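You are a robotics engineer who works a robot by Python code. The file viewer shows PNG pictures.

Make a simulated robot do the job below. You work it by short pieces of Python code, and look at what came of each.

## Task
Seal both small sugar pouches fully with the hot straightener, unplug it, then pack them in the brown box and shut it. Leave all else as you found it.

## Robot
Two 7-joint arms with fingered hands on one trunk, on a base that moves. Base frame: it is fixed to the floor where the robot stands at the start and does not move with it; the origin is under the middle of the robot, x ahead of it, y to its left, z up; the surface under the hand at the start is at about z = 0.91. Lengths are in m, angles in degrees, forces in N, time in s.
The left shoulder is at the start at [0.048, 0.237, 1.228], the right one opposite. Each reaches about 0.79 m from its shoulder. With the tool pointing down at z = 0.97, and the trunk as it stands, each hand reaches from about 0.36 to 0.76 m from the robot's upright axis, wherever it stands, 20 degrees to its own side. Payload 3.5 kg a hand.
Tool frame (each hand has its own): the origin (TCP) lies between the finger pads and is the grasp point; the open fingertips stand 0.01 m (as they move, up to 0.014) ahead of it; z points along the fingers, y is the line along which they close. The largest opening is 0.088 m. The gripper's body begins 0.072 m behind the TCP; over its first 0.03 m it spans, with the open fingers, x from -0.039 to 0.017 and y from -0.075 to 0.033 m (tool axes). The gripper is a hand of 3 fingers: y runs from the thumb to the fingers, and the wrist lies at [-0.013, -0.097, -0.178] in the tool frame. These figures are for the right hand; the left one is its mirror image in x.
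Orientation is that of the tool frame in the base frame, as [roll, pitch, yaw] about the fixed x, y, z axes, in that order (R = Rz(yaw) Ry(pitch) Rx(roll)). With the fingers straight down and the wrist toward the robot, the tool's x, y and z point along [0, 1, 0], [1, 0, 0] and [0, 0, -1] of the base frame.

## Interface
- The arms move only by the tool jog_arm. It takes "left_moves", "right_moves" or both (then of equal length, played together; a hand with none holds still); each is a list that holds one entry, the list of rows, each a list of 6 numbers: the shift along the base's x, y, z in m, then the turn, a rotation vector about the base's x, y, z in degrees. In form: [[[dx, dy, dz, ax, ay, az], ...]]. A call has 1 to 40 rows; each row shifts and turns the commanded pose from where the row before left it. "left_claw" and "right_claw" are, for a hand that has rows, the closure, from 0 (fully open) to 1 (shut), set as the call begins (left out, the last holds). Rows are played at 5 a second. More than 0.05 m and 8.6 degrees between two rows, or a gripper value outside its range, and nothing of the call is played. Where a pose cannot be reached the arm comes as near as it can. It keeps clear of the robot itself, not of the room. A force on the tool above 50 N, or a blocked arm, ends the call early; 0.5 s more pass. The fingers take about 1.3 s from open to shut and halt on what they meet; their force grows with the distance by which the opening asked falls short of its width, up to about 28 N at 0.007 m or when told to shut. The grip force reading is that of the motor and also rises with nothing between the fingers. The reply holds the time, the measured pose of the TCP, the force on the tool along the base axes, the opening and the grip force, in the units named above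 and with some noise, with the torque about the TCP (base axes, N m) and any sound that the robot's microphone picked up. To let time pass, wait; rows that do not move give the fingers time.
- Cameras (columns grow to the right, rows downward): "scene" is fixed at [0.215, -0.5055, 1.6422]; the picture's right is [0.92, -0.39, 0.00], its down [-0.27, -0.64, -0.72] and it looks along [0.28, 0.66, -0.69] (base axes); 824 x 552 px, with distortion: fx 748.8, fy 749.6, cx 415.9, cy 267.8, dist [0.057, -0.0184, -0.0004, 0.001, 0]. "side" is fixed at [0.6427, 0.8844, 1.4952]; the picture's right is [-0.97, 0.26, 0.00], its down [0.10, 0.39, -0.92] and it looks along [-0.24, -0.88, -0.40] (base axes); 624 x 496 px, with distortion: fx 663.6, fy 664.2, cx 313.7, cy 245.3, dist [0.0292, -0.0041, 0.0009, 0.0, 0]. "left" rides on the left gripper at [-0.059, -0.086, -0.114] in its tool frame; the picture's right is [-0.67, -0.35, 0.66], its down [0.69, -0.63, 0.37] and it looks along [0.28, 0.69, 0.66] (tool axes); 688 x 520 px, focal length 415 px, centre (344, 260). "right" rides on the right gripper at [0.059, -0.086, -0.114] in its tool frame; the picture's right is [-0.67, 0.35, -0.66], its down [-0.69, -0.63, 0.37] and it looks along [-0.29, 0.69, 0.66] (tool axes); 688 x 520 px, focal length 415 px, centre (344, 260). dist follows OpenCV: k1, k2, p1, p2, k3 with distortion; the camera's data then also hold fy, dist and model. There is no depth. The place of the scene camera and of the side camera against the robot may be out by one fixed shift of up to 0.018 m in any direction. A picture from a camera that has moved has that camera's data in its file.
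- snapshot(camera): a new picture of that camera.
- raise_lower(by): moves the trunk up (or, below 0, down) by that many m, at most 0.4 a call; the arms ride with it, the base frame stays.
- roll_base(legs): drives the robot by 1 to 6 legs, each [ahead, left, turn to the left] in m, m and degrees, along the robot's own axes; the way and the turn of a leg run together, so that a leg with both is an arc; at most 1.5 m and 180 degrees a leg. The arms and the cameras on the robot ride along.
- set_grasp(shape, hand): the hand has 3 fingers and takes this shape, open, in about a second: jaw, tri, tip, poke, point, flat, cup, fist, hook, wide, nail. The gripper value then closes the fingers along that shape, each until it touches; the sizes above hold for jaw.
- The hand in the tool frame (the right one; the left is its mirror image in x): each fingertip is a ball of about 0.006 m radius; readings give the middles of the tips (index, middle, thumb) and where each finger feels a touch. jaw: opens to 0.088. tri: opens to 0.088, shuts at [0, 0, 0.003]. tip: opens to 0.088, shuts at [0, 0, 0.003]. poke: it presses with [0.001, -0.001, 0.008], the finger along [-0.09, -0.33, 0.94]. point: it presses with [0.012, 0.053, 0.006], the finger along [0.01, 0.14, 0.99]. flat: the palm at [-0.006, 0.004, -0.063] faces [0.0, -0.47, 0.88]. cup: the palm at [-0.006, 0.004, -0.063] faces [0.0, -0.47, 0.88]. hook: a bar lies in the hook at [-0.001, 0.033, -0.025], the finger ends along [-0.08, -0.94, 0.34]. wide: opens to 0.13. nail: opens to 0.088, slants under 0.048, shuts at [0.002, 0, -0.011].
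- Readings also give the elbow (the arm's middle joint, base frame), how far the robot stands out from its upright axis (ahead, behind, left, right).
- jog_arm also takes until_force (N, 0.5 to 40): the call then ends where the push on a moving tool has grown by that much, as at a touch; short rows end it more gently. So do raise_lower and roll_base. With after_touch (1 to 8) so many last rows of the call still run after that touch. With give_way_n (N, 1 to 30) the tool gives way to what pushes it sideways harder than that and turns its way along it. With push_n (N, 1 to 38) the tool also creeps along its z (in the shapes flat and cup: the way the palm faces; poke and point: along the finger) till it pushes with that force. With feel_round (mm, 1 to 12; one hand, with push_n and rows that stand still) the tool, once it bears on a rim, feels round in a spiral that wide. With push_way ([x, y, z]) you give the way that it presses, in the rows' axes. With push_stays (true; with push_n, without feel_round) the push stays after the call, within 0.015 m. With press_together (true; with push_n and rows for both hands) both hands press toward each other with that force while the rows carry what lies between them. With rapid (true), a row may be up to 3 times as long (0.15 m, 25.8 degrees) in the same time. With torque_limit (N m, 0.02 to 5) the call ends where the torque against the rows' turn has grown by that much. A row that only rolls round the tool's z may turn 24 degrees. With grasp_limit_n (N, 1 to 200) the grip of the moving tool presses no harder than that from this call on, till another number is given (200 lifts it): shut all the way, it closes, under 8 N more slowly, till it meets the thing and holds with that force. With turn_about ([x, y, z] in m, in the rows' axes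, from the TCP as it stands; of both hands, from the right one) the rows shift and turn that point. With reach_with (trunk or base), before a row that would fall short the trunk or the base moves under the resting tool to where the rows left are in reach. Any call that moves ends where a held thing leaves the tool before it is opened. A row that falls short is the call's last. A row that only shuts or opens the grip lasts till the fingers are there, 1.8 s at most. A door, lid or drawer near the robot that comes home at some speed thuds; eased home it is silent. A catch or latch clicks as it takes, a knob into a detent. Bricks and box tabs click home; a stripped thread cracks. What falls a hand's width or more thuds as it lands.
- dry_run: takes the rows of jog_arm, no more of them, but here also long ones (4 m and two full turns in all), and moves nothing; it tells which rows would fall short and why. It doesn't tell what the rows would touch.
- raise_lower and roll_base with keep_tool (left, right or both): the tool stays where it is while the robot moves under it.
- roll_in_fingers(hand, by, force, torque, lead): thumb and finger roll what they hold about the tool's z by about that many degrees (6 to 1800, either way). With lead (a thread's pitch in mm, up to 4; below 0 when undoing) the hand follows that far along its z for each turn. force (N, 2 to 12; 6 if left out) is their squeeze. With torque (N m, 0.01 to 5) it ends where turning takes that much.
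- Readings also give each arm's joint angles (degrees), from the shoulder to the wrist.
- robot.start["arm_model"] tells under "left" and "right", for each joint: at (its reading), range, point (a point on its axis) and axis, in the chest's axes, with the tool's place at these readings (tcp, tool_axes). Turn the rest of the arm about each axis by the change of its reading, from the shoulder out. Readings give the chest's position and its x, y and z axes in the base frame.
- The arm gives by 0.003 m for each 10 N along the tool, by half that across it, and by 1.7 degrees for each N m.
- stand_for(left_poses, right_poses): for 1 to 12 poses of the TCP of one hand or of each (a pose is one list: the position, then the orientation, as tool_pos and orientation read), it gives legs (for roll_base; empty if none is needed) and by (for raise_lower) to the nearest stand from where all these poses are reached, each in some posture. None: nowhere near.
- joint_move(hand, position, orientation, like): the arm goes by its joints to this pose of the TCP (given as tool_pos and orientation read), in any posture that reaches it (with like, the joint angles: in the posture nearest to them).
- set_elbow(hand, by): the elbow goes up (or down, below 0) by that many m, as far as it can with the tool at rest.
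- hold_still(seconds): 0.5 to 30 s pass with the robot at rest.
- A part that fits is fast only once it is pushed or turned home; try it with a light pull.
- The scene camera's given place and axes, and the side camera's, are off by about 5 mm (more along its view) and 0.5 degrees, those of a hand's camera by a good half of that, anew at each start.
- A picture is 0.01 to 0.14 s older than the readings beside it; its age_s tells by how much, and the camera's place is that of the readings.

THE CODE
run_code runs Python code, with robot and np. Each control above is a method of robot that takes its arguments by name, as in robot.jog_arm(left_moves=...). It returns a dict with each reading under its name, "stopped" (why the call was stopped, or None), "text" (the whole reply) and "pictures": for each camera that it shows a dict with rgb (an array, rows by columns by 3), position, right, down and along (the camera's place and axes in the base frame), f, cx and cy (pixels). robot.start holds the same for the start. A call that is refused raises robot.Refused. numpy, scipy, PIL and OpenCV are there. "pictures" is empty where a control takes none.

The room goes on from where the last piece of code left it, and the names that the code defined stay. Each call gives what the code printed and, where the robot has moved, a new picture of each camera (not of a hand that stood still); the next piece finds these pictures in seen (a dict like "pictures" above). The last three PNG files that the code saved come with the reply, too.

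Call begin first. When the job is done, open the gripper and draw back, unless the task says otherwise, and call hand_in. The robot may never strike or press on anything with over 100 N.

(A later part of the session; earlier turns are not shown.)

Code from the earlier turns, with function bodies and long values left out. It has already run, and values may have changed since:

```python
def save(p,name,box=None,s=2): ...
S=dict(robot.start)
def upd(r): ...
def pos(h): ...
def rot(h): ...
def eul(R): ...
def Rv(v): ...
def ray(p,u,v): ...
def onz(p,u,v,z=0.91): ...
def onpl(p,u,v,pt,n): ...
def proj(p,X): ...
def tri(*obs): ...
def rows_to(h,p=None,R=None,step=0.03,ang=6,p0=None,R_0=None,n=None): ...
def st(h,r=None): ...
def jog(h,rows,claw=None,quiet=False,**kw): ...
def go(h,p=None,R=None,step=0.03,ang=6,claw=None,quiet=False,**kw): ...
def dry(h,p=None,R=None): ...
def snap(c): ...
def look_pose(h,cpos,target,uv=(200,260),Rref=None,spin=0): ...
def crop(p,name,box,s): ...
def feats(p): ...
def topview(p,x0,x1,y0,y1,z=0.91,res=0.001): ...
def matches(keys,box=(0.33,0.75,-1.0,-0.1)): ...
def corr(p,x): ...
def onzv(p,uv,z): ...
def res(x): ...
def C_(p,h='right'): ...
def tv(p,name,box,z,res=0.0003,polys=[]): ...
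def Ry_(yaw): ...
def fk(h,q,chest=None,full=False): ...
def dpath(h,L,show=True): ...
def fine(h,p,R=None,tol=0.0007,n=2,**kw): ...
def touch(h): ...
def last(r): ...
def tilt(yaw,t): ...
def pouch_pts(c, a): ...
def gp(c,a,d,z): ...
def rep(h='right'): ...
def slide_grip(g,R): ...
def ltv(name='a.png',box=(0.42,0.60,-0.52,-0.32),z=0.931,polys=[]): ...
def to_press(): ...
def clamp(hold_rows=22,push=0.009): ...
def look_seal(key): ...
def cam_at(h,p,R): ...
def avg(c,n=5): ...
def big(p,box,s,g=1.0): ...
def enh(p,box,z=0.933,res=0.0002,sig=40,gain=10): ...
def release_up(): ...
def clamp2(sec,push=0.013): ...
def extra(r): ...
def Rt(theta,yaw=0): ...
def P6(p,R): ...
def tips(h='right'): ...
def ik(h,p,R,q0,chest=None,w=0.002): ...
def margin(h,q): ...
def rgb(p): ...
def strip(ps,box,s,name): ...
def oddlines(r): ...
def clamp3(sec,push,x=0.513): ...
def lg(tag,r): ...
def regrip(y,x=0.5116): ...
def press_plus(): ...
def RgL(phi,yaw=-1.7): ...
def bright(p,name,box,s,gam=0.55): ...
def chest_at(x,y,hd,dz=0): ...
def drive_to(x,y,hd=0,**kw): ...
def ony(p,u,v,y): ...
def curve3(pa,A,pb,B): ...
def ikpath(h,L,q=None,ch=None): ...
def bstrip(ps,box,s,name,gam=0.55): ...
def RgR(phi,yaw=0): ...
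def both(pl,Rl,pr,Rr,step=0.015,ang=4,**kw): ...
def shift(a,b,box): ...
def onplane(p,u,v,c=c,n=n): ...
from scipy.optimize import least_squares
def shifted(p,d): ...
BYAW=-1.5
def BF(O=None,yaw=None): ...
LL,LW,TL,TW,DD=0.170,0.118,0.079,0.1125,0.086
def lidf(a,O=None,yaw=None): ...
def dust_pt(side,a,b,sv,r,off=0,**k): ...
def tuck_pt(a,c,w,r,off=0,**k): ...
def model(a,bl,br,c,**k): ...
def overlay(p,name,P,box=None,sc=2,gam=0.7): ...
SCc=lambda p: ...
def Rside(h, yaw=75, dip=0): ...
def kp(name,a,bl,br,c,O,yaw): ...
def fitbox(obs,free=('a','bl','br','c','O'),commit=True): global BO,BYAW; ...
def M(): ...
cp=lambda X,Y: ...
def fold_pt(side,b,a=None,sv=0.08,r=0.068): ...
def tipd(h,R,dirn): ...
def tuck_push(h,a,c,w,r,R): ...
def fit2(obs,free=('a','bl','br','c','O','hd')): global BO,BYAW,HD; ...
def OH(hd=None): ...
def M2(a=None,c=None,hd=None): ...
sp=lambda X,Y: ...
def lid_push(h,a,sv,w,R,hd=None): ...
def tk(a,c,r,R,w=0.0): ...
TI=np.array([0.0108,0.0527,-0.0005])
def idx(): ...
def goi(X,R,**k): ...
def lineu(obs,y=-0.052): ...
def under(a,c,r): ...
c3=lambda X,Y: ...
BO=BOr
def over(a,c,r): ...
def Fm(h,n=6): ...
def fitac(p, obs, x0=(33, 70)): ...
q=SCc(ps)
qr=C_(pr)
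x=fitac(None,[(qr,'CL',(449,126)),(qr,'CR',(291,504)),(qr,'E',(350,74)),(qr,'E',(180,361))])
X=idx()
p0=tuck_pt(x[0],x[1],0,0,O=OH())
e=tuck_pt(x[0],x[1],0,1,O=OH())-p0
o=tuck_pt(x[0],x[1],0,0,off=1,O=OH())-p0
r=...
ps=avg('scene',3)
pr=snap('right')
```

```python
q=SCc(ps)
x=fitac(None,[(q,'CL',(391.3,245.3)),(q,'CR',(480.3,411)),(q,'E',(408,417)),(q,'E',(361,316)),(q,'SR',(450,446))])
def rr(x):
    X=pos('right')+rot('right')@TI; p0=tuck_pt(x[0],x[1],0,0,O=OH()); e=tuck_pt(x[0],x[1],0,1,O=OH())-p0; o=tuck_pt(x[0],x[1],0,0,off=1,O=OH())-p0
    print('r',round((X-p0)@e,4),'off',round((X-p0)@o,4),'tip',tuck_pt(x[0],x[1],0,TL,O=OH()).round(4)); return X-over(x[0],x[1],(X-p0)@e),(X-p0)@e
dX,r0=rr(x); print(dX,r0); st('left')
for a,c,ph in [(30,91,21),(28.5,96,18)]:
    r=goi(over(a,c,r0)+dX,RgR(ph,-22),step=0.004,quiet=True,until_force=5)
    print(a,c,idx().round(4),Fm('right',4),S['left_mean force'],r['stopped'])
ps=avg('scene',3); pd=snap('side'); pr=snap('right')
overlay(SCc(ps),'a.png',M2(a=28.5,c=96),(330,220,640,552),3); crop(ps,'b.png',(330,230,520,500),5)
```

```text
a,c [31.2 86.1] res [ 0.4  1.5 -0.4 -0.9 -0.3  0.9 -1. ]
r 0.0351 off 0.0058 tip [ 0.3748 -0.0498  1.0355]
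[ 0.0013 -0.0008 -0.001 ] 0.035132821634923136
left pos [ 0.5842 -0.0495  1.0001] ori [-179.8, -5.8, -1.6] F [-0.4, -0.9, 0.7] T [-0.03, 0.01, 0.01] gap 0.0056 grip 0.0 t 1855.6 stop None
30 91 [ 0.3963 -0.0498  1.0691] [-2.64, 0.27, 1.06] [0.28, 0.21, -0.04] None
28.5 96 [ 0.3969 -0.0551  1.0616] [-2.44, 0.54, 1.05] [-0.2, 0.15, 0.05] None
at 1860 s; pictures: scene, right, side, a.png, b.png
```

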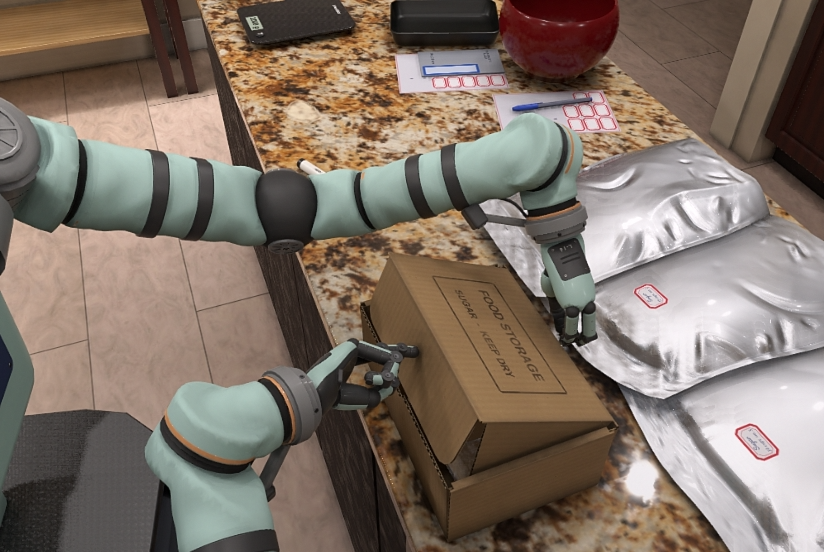

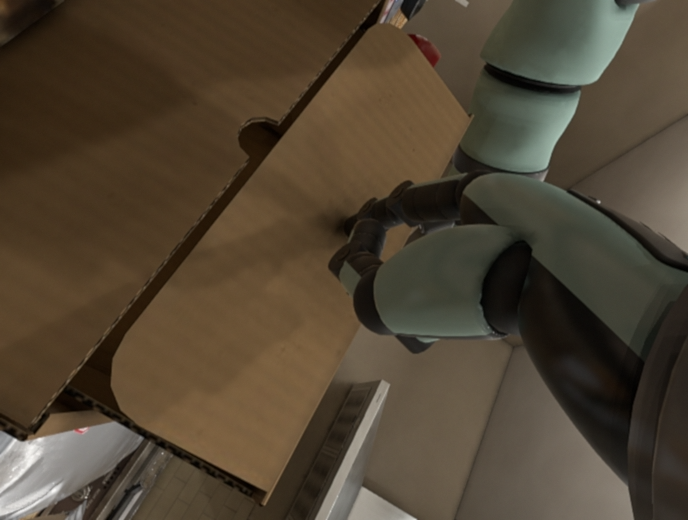

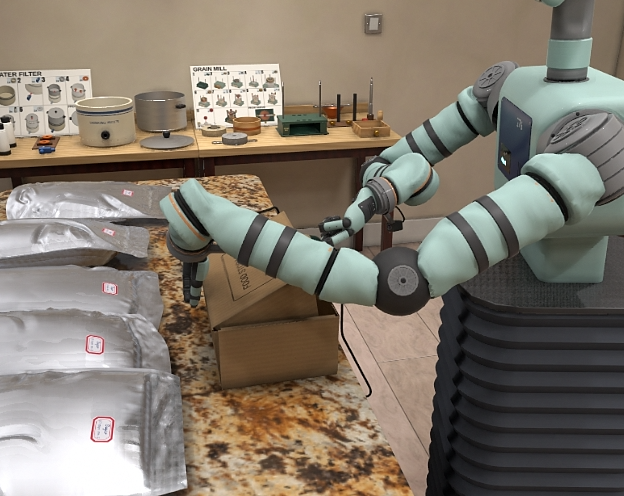

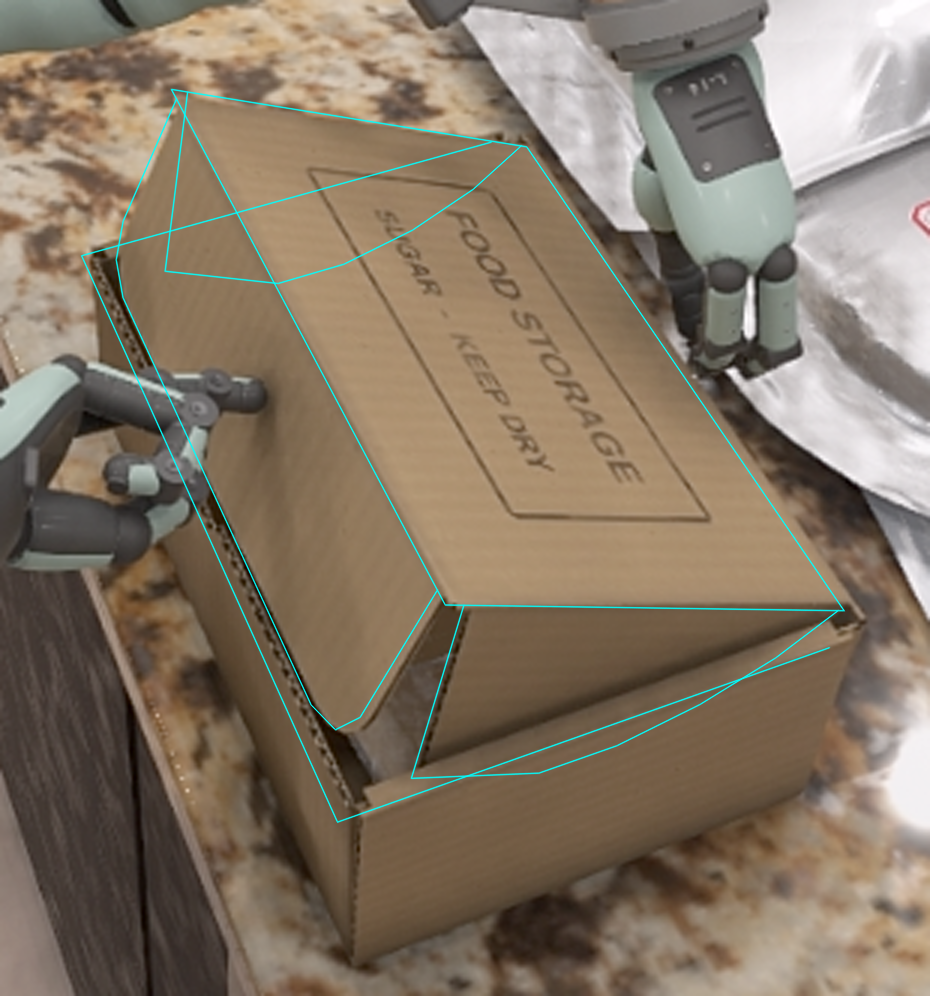

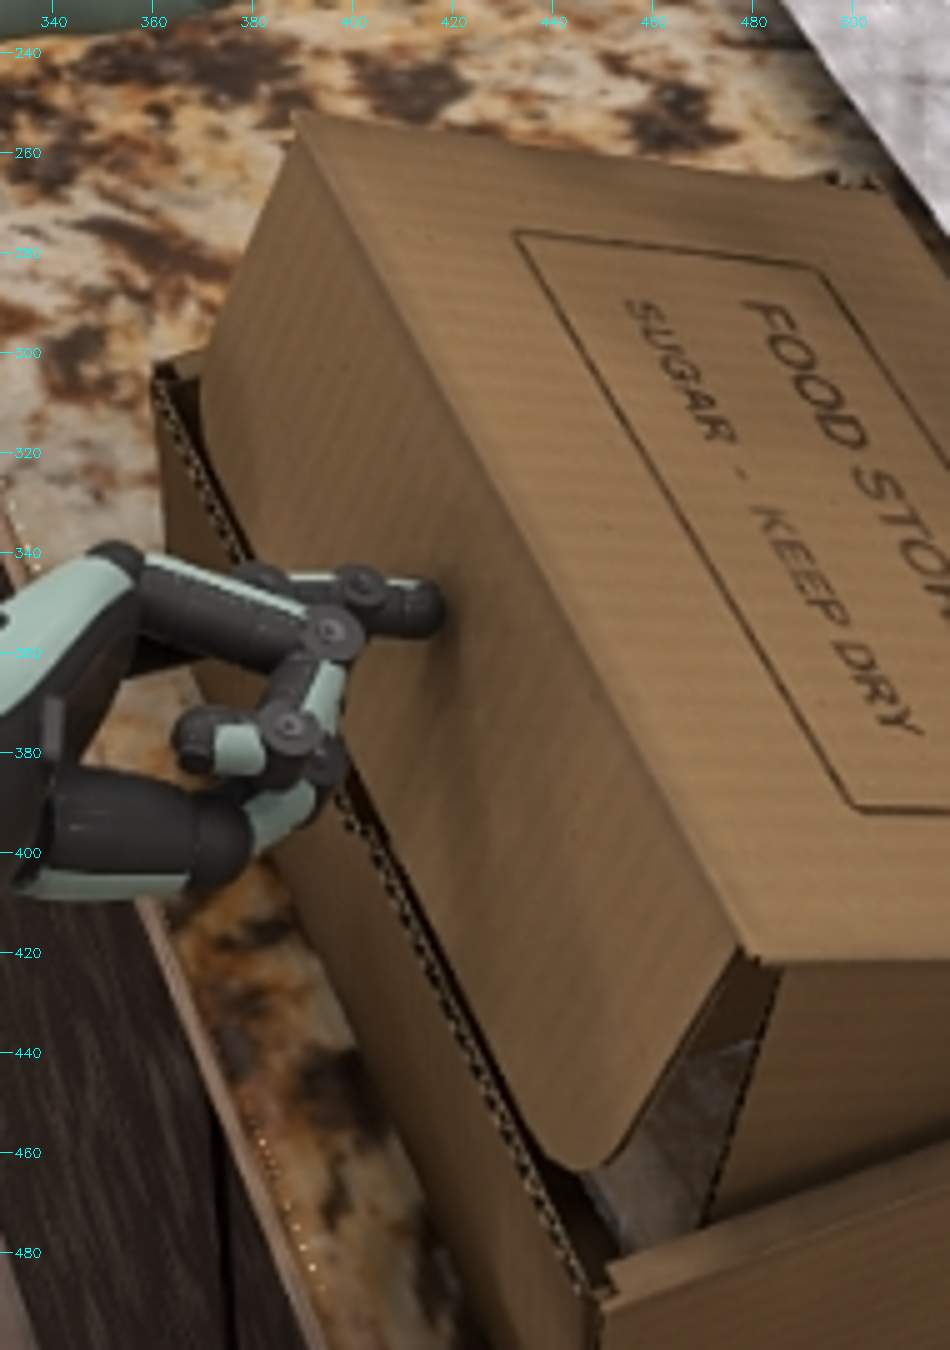

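```python
q=SCc(ps)
for nm,uv in [('FL',(360.3,303.5)),('FR',(449,490.5))]:
    print(nm,onz(q,uv,1.010).round(4),kp(nm,0,0,0,0,BO,BYAW).round(4))
pr=avg('right',4); qr=C_(pr)
crop(pr,'b.png',(0,0,480,520),2)
BO0=BO.copy()
BO=BO0+[0.003,0,0]
x=fitac(None,[(q,'CL',(388.5,252.5)),(q,'CR',(477.7,418.8)),(q,'E',(415,415)),(q,'E',(373,327)),(q,'SR',(460,450))])
dX,r0=rr(x)
```

```text
Traceback (most recent call last):
  File "code270", line 3, in <module>
    print(nm,onz(q,uv,1.010).round(4),kp(nm,0,0,0,0,BO,BYAW).round(4))
             ~~~^^^^^^^^^^^^
  File "code2", line 23, in onz
    o,d=ray(p,u,v); return o+d*(z-o[2])/d[2]
        ~~~^^^^^^^
  File "code2", line 18, in ray
    x,y=cv2.undistortPoints(np.array([[[u,v]]],float),K,np.array(p['dist'],float))[0,0]
                            ~~~~~~~~^^^^^^^^^^^^^^^^^
ValueError: setting an array element with a sequence. The requested array has an inhomogeneous shape after 3 dimensions. The detected shape was (1, 1, 2) + inhomogeneous part.
at 1860 s; pictures: none, as the robot has not moved
```

```python
q=SCc(ps)
for nm,uv in [('FL',(360.3,303.5)),('FR',(449,490.5))]:
    print(nm,onz(q,*uv,1.010).round(4),kp(nm,0,0,0,0,BO,BYAW).round(4))
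pr=avg('right',4); qr=C_(pr)
crop(pr,'b.png',(0,0,480,520),2)
BO0=BO.copy()
BO=BO0+[0.003,0,0]
x=fitac(None,[(q,'CL',(388.5,252.5)),(q,'CR',(477.7,418.8)),(q,'E',(415,415)),(q,'E',(373,327)),(q,'SR',(460,450))])
dX,r0=rr(x)
```

```text
FL [0.3895 0.0777 1.01  ] [0.386  0.0764 1.01  ]
FR [ 0.3834 -0.1772  1.01  ] [ 0.3772 -0.1765  1.01  ]
a,c [27.3 94.5] res [ 1.   1.8 -1.3 -1.   0.2  1.4 -2.9]
r 0.0339 off 0.0083 tip [ 0.3869 -0.0501  1.0171]
at 1860 s; pictures: b.png
```

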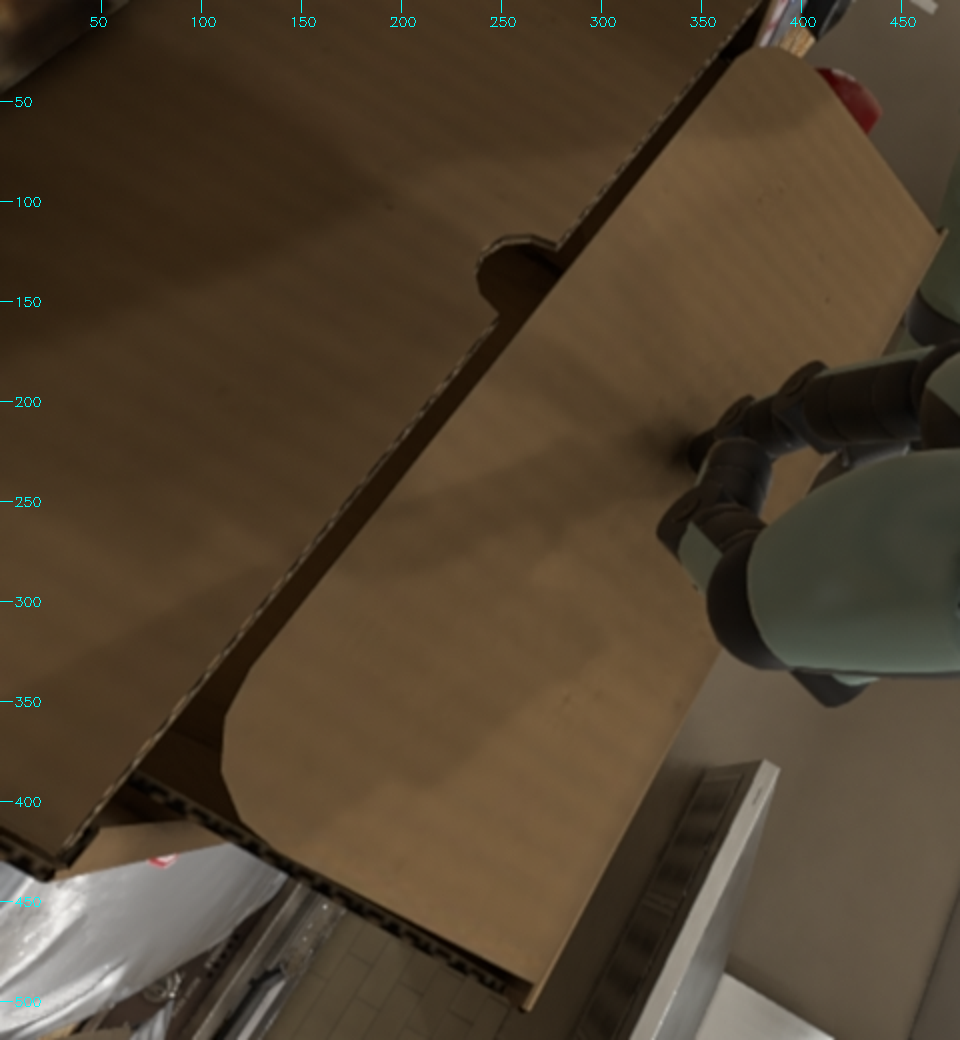

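```python
def line2(p1,uv1,p2,uv2,ys=(0.05,-0.05,-0.15)):
    N=[];D=[]
    for p,uv in ((p1,uv1),(p2,uv2)):
        o,d1=ray(p,*uv[0]); o,d2=ray(p,*uv[1]); n=np.cross(d1,d2); n/=np.linalg.norm(n); N.append(n); D.append(n@o)
    return np.array([np.linalg.solve(np.array(N+[[0,1,0]]),D+[y]) for y in ys])
T=line2(q,[(375.9,331.5),(438.5,459.5)],qr,[(364.5,34.5),(124.5,332)])
W=line2(q,[(361.5,306.5),(446.5,486.5)],qr,[(369.5,12),(29.5,428.5)])
print(T.round(4),W.round(4),(T-W).round(4),sep='\n')
```

```text
[[ 0.391   0.05    1.0103]
 [ 0.3895 -0.05    1.0097]
 [ 0.3881 -0.15    1.0091]]
[[ 0.3898  0.05    1.0053]
 [ 0.3872 -0.05    1.0055]
 [ 0.3847 -0.15    1.0058]]
[[0.0012 0.     0.0051]
 [0.0023 0.     0.0042]
 [0.0034 0.     0.0033]]
at 1860 s; pictures: none, as the robot has not moved
```

```python
for a,c,ph in [(27.3,98,17),(24.5,98,15),(22,97.5,13)]:
    r=goi(over(a,c,r0)+dX,RgR(ph,-22),step=0.003,quiet=True,until_force=4)
    print(a,c,(pos('right')+rot('right')@TI).round(4),Fm('right',4),S['left_mean force'],r['stopped'])
ps=avg('scene',3); pr=avg('right',3)
crop(ps,'a.png',(330,230,640,552),3); crop(pr,'b.png',(0,0,480,520),2)
```

```text
27.3 98 [ 0.3987 -0.0541  1.0613] [-2.48, -0.65, 1.03] [-0.08, 0.11, 0.07] None
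24.5 98 [ 0.396  -0.0552  1.053 ] [-1.57, 0.59, 1.07] [-0.11, -0.07, -0.16] None
22 97.5 [ 0.394  -0.0546  1.0463] [-2.28, 0.23, 0.85] [-0.1, -0.26, -0.07] None
at 1866 s; pictures: scene, right, side, a.png, b.png
```

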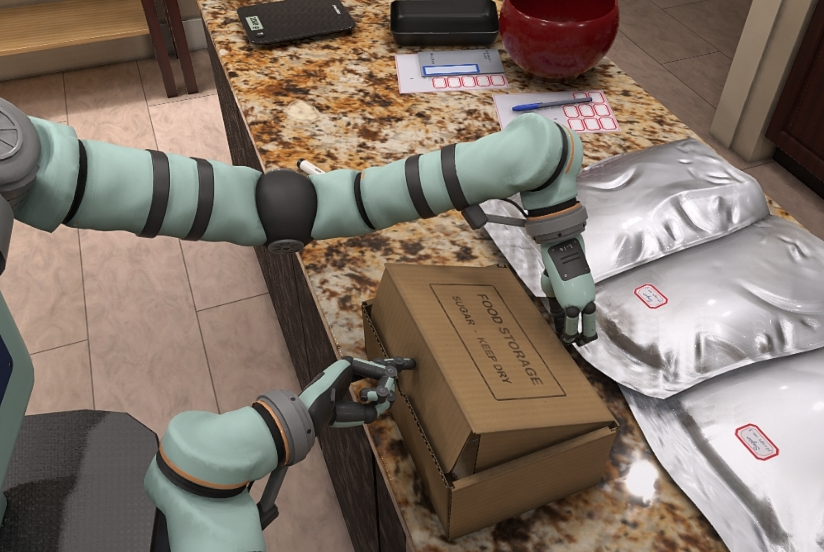

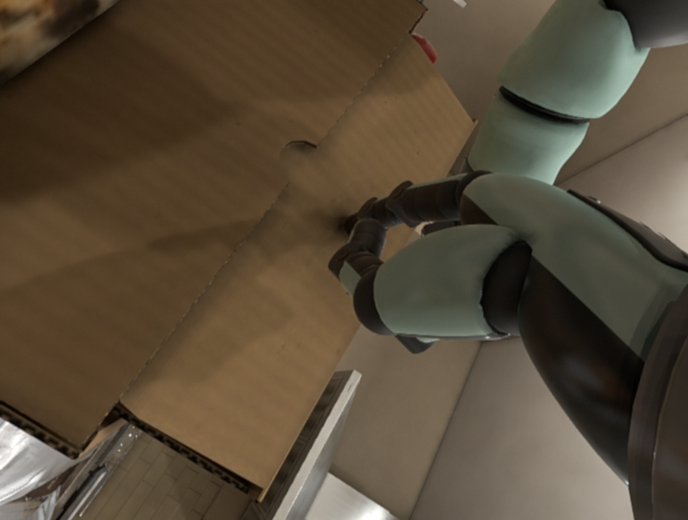

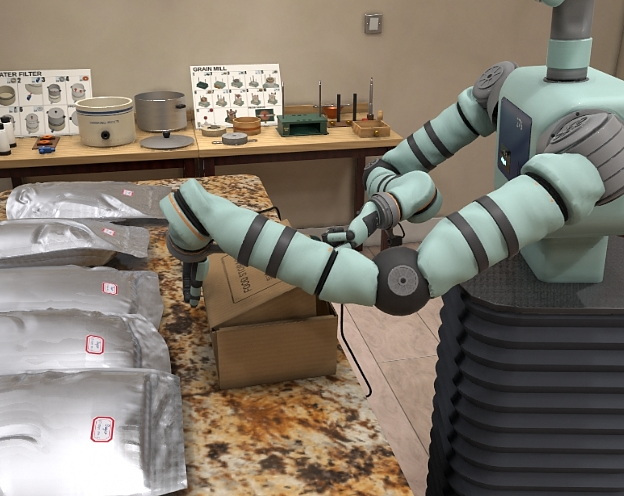

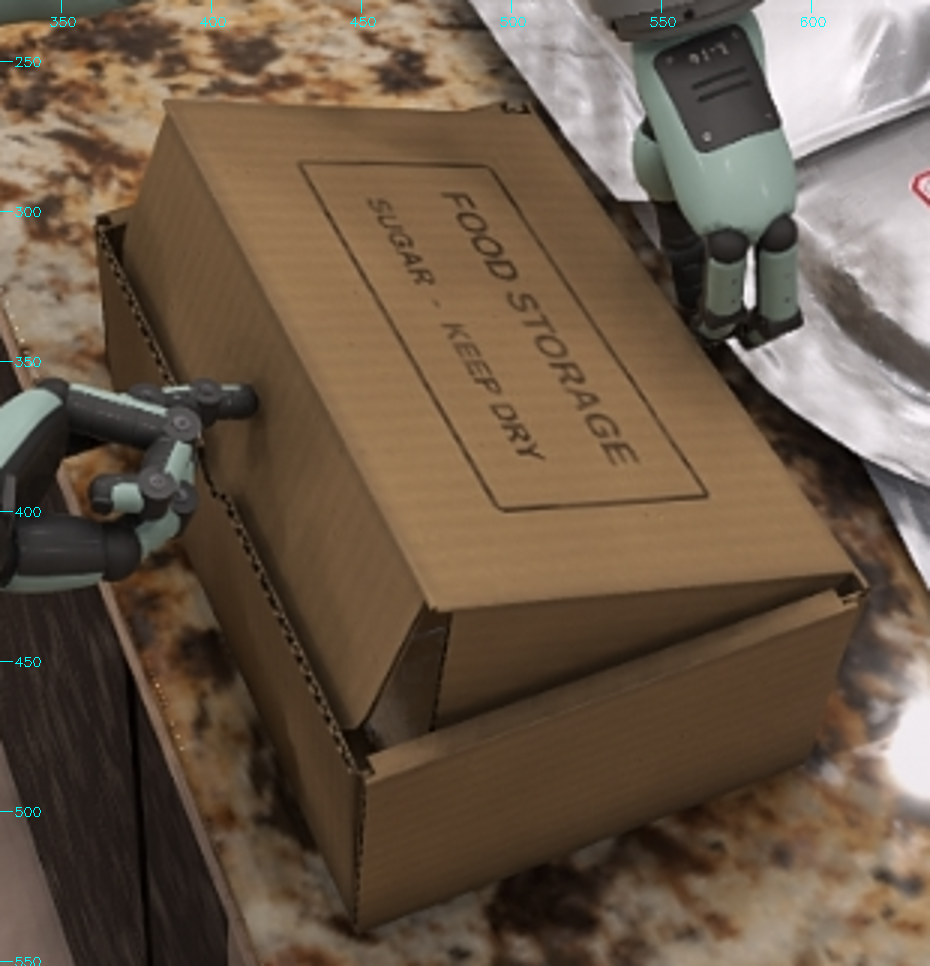

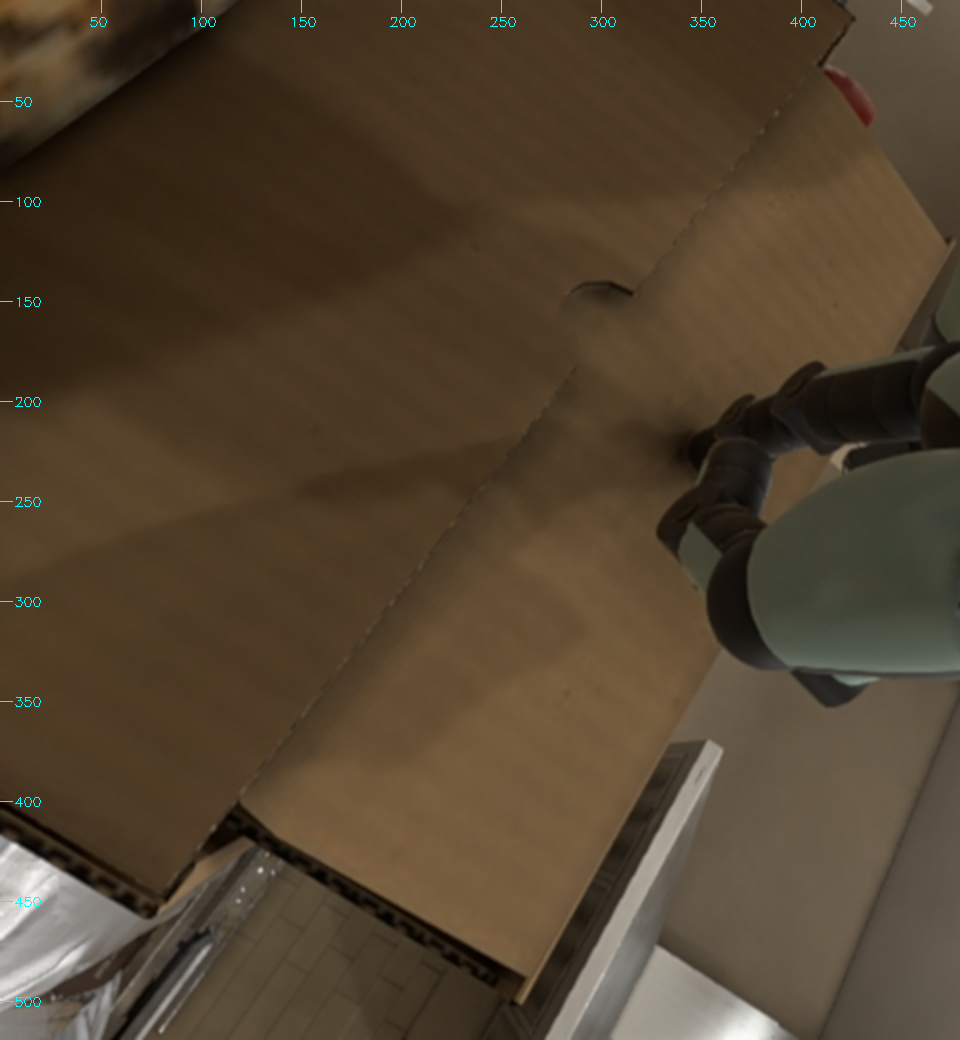

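```python
for a,c,ph in [(19.5,95.5,12),(17,93,11)]:
    r=goi(over(a,c,r0)+dX,RgR(ph,-22),step=0.003,quiet=True,until_force=4)
    print(a,c,(pos('right')+rot('right')@TI).round(4),Fm('right',4),S['left_mean force'],r['stopped'])
jog('right',[[-0.002,0,0,0,0,0]]*5+[[-0.008,0,0.002,0,0,0]]*3); print(Fm('right',6))
ps=avg('scene',3); pr=avg('right',3)
crop(ps,'a.png',(330,230,640,552),3); crop(pr,'b.png',(0,0,480,520),2)
```

```text
19.5 95.5 [ 0.3921 -0.0552  1.0393] [-1.27, 0.43, 0.85] [0.09, 0.14, 0.06] None
17 93 [ 0.3911 -0.0554  1.0304] [-1.52, 0.03, 0.41] [-0.38, 0.31, -0.18] None
right pos [ 0.3398 -0.1039  1.0467] ori [179.1, 79.1, 157.0] F [0.5, 0.5, 0.2] T [-0.02, 0.01, -0.01] gap 0.0 grip 0.1 t 1871.6 stop None
[0.02, 0.06, 0.12]
at 1873 s; pictures: scene, right, side, a.png, b.png
```

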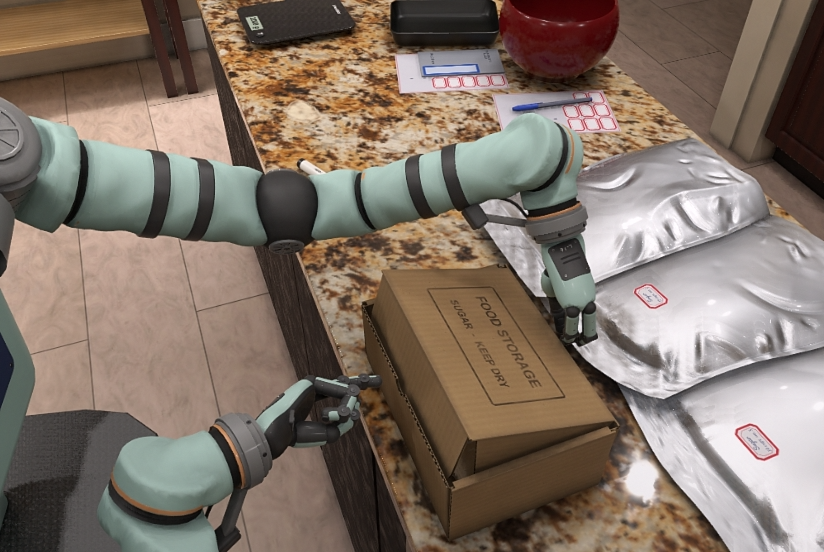

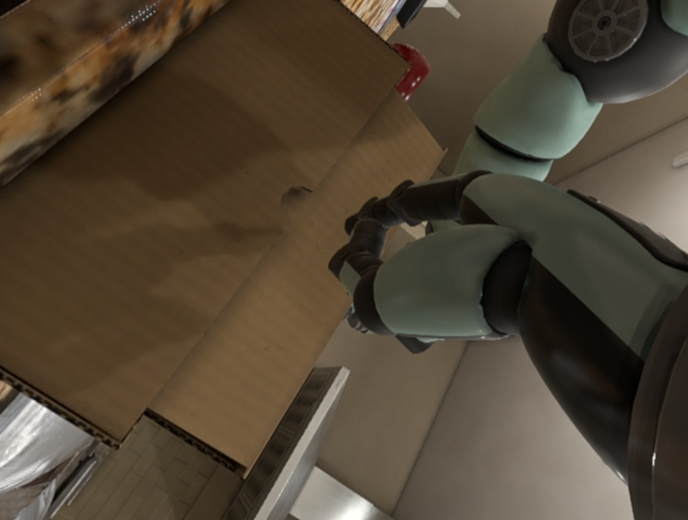

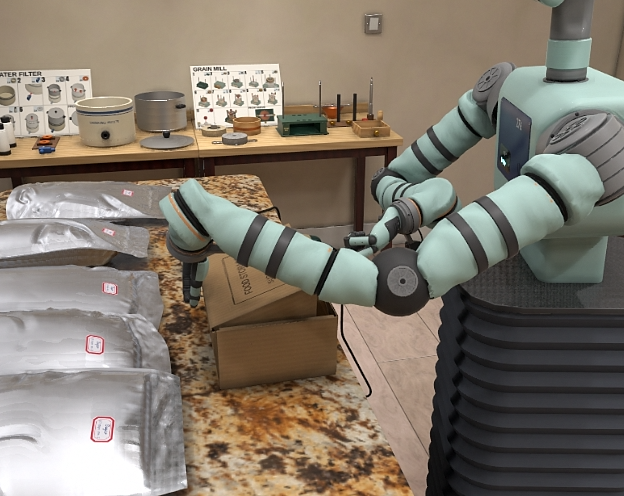

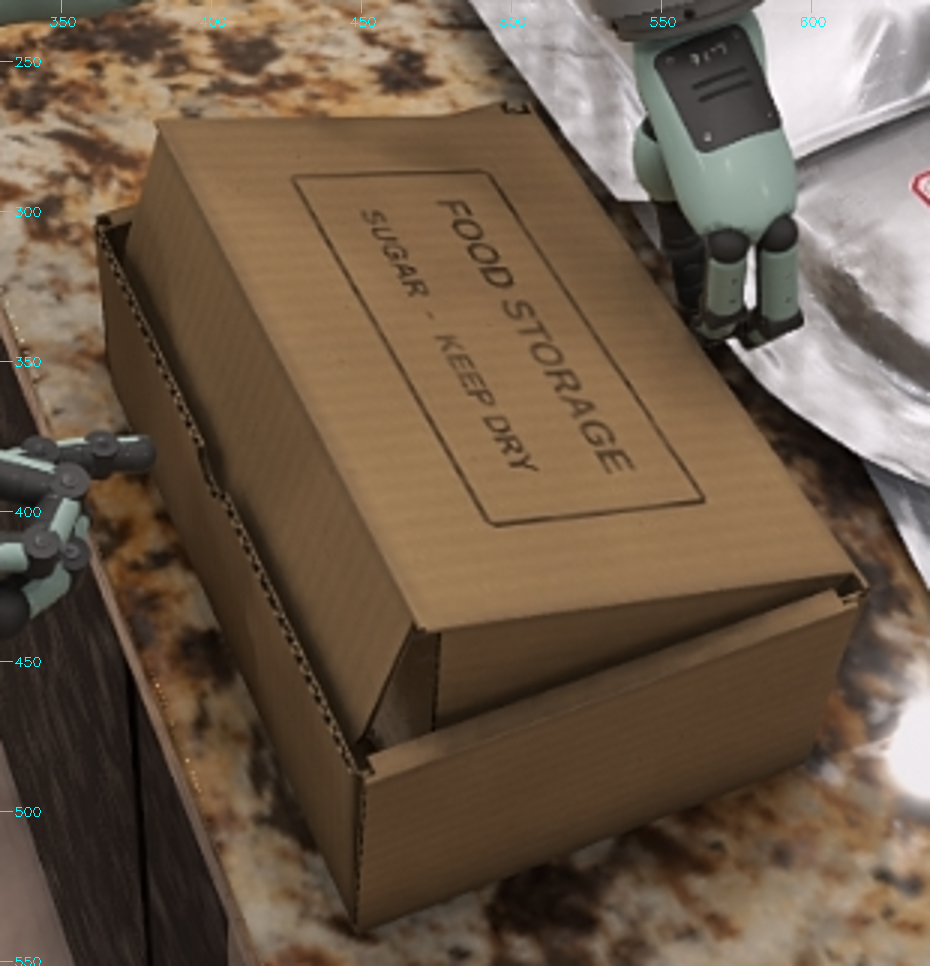

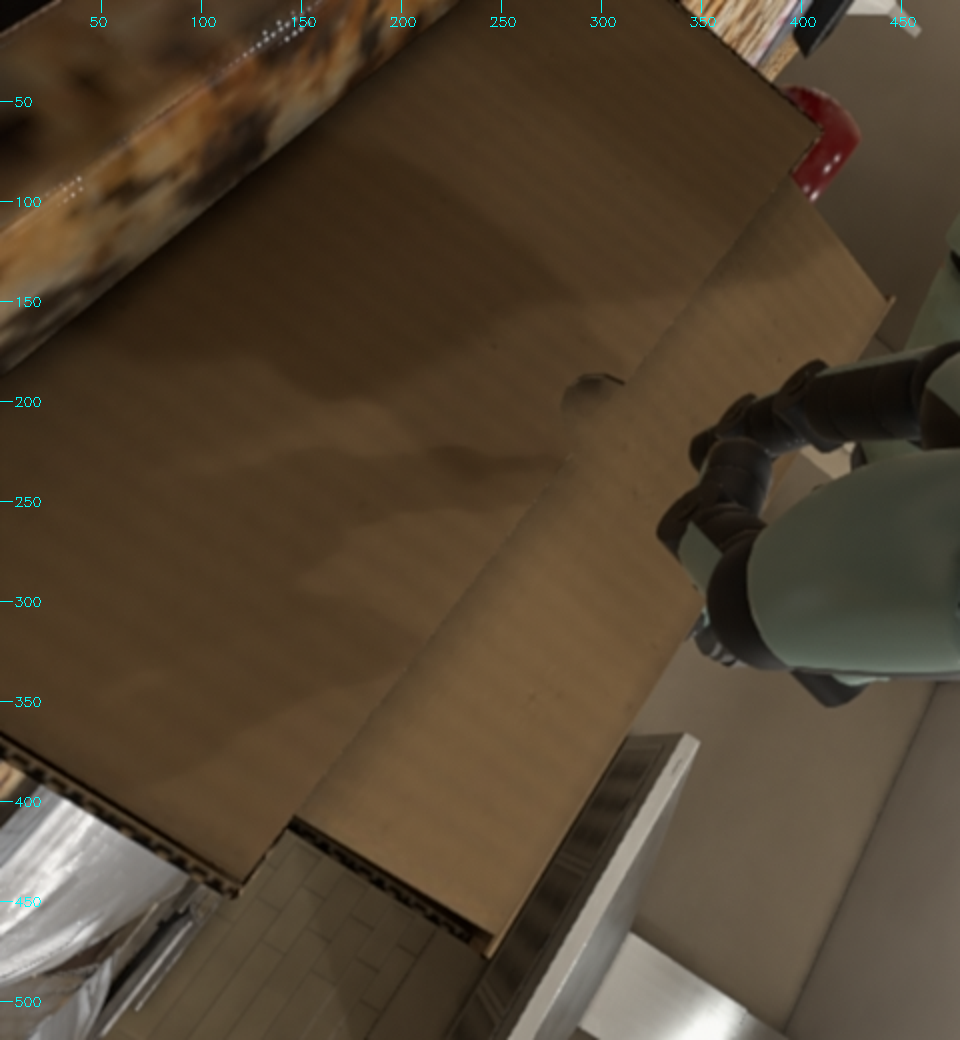

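```python
go('right',pos('right')+[-0.02,0,0.0],None,step=0.01)
RL=RgL(80,BYAW)
go('left',[0.587,-0.0475,1.06],RgL(84),step=0.02)
go('left',[0.56,-0.0475,1.11],RL,step=0.02)
go('left',lid_push('left',30,0.148,0,RL),RL,step=0.025)
for a in (21,16,12,8,4):
    r=go('left',lid_push('left',a,0.15,0,RL),RL,step=0.004,until_force=6,quiet=True)
    print(a,pos('left'),Fm('left',4),r['stopped'],oddlines(r))
    if r['stopped']: break
ps=avg('scene',3); pd=avg('side',3)
crop(ps,'a.png',(330,230,640,552),3); crop(pd,'b.png',(190,220,380,400),5)
```

```text
right pos [ 0.3202 -0.1031  1.0463] ori [179.0, 79.3, 156.9] F [-0.3, 1.1, -0.2] T [0.0, 0.03, 0.01] gap 0.0 grip 0.0 t 1874.0 stop None
left pos [ 0.5882 -0.0476  1.0592] ori [-180.0, -6.3, -1.6] F [-0.3, -0.7, 0.0] T [0.01, -0.01, -0.02] gap 0.0056 grip 0.1 t 1875.1 stop None
left pos [ 0.5607 -0.0473  1.1111] ori [179.9, -9.8, -2.3] F [0.5, 1.1, -0.4] T [0.02, -0.01, 0.02] gap 0.0056 grip 0.1 t 1876.2 stop None
left pos [ 0.4464 -0.0529  1.0981] ori [179.8, -10.1, -1.7] F [-0.6, 0.2, 0.5] T [-0.02, 0.04, -0.01] gap 0.0056 grip 0.1 t 1877.6 stop None
21 [ 0.4325 -0.0517  1.0771] [0.0, 0.42, 0.13] None []
16 [ 0.4285 -0.051   1.0669] [0.29, 0.17, 0.6] None []
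12 [ 0.4241 -0.0507  1.0568] [0.14, -0.4, 1.09] None []
8 [ 0.422  -0.0518  1.0455] [0.11, 0.45, 0.46] None []
4 [ 0.4211 -0.0503  1.0348] [0.19, -0.31, 0.48] None []
at 1889 s; pictures: scene, right, left, side, a.png, b.png
```

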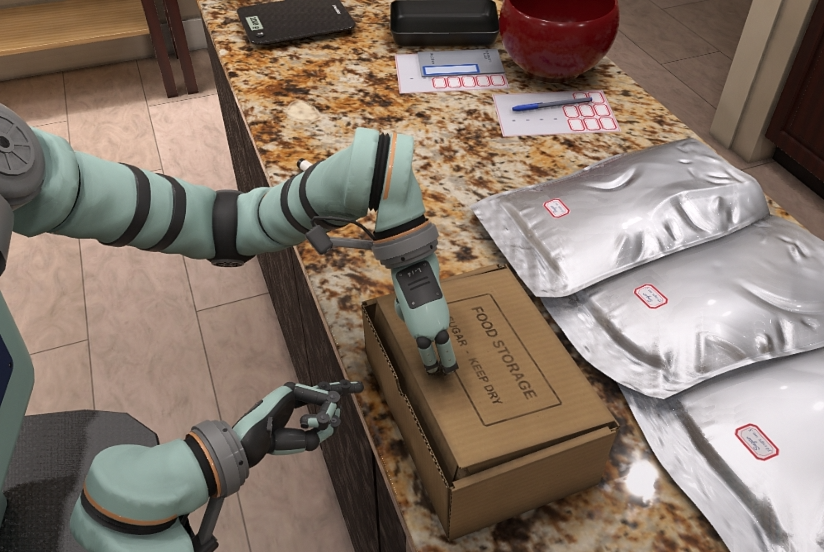

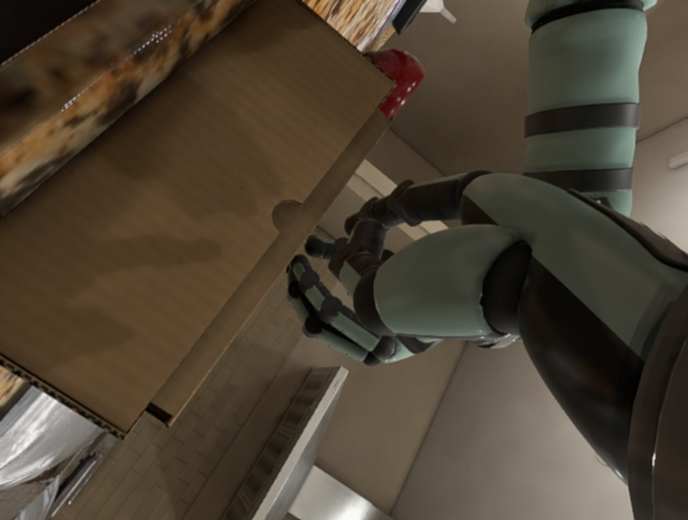

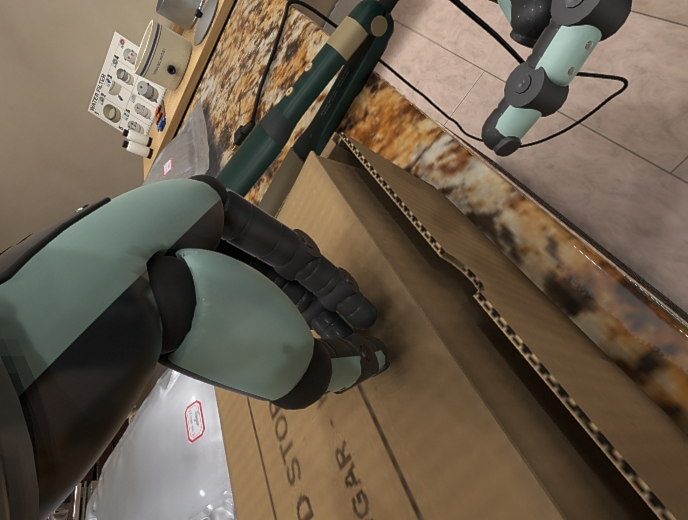

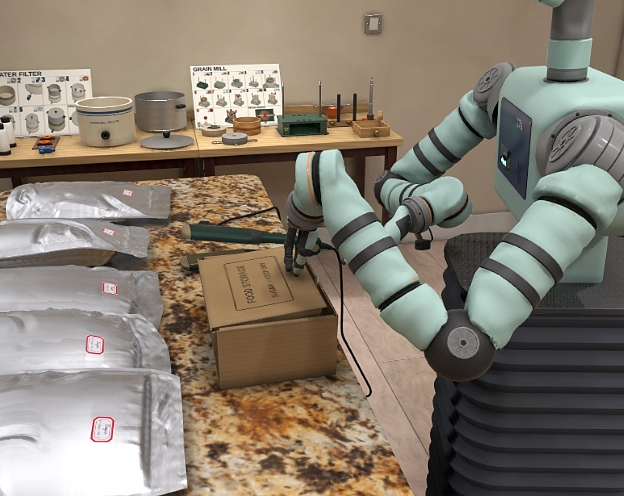

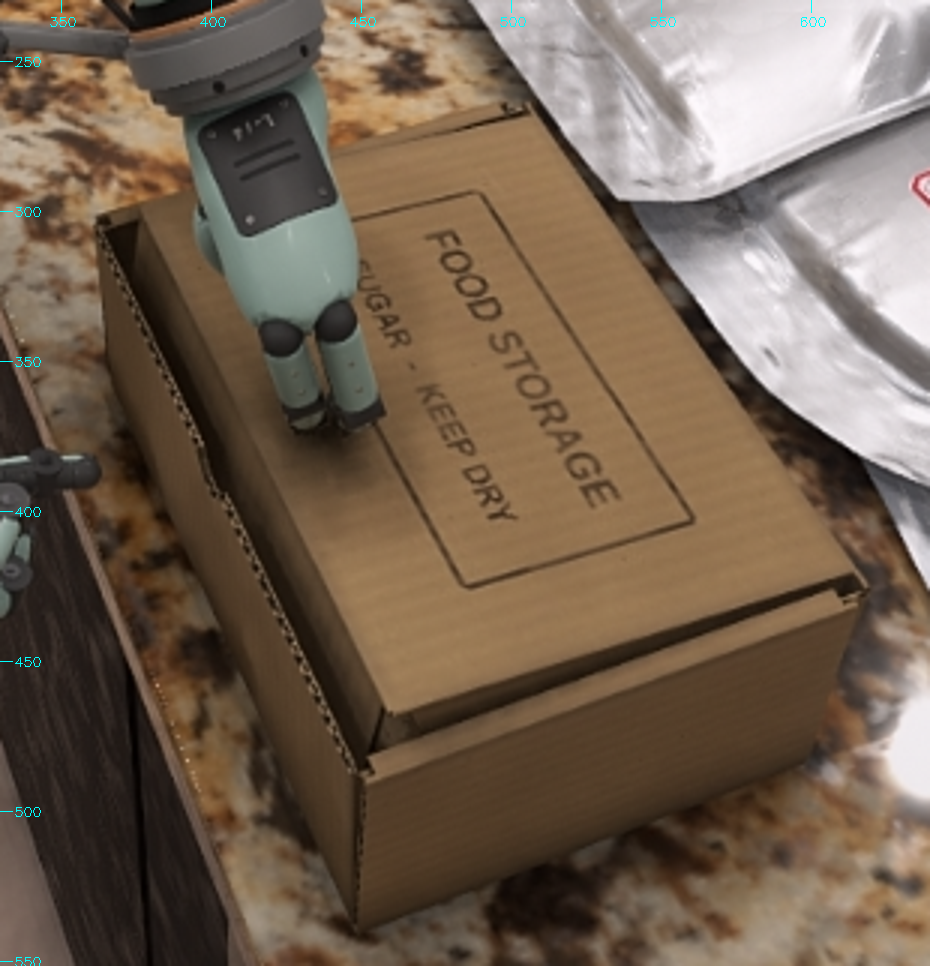

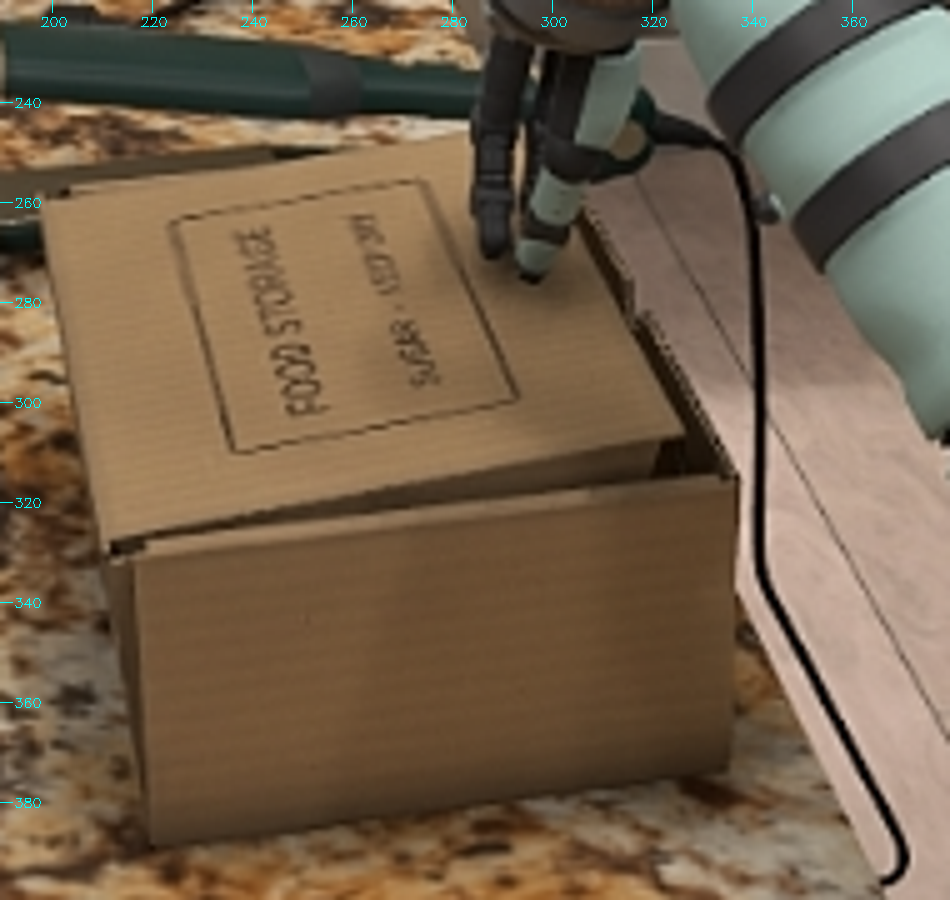

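```python
for a in (1.5,-0.7):
    r=go('left',lid_push('left',a,0.15,0,RL),RL,step=0.003,until_force=6,quiet=True)
    print(a,pos('left'),Fm('left',5),r['stopped'],oddlines(r))
    if r['stopped']: break
p1=avg('side',3)
go('left',pos('left')+[0,0,0.04],RL,step=0.008); robot.hold_still(seconds=1.5)
ps=avg('scene',3); pd=avg('side',3)
crop(p1,'c.png',(190,220,380,400),5);crop(ps,'a.png',(330,230,640,552),3); crop(pd,'b.png',(190,220,380,400),5)
```

```text
1.5 [ 0.4197 -0.0525  1.0293] [0.06, 0.34, 0.82] None []
-0.7 [ 0.4173 -0.052   1.022 ] [0.35, -0.24, 0.87] None []
left pos [ 0.4172 -0.0513  1.0631] ori [-179.9, -10.2, -2.1] F [-0.2, 0.2, 0.3] T [-0.03, 0.01, 0.0] gap 0.0057 grip 0.1 t 1894.6 stop None
at 1896 s; pictures: scene, left, side, c.png, a.png, b.png
```

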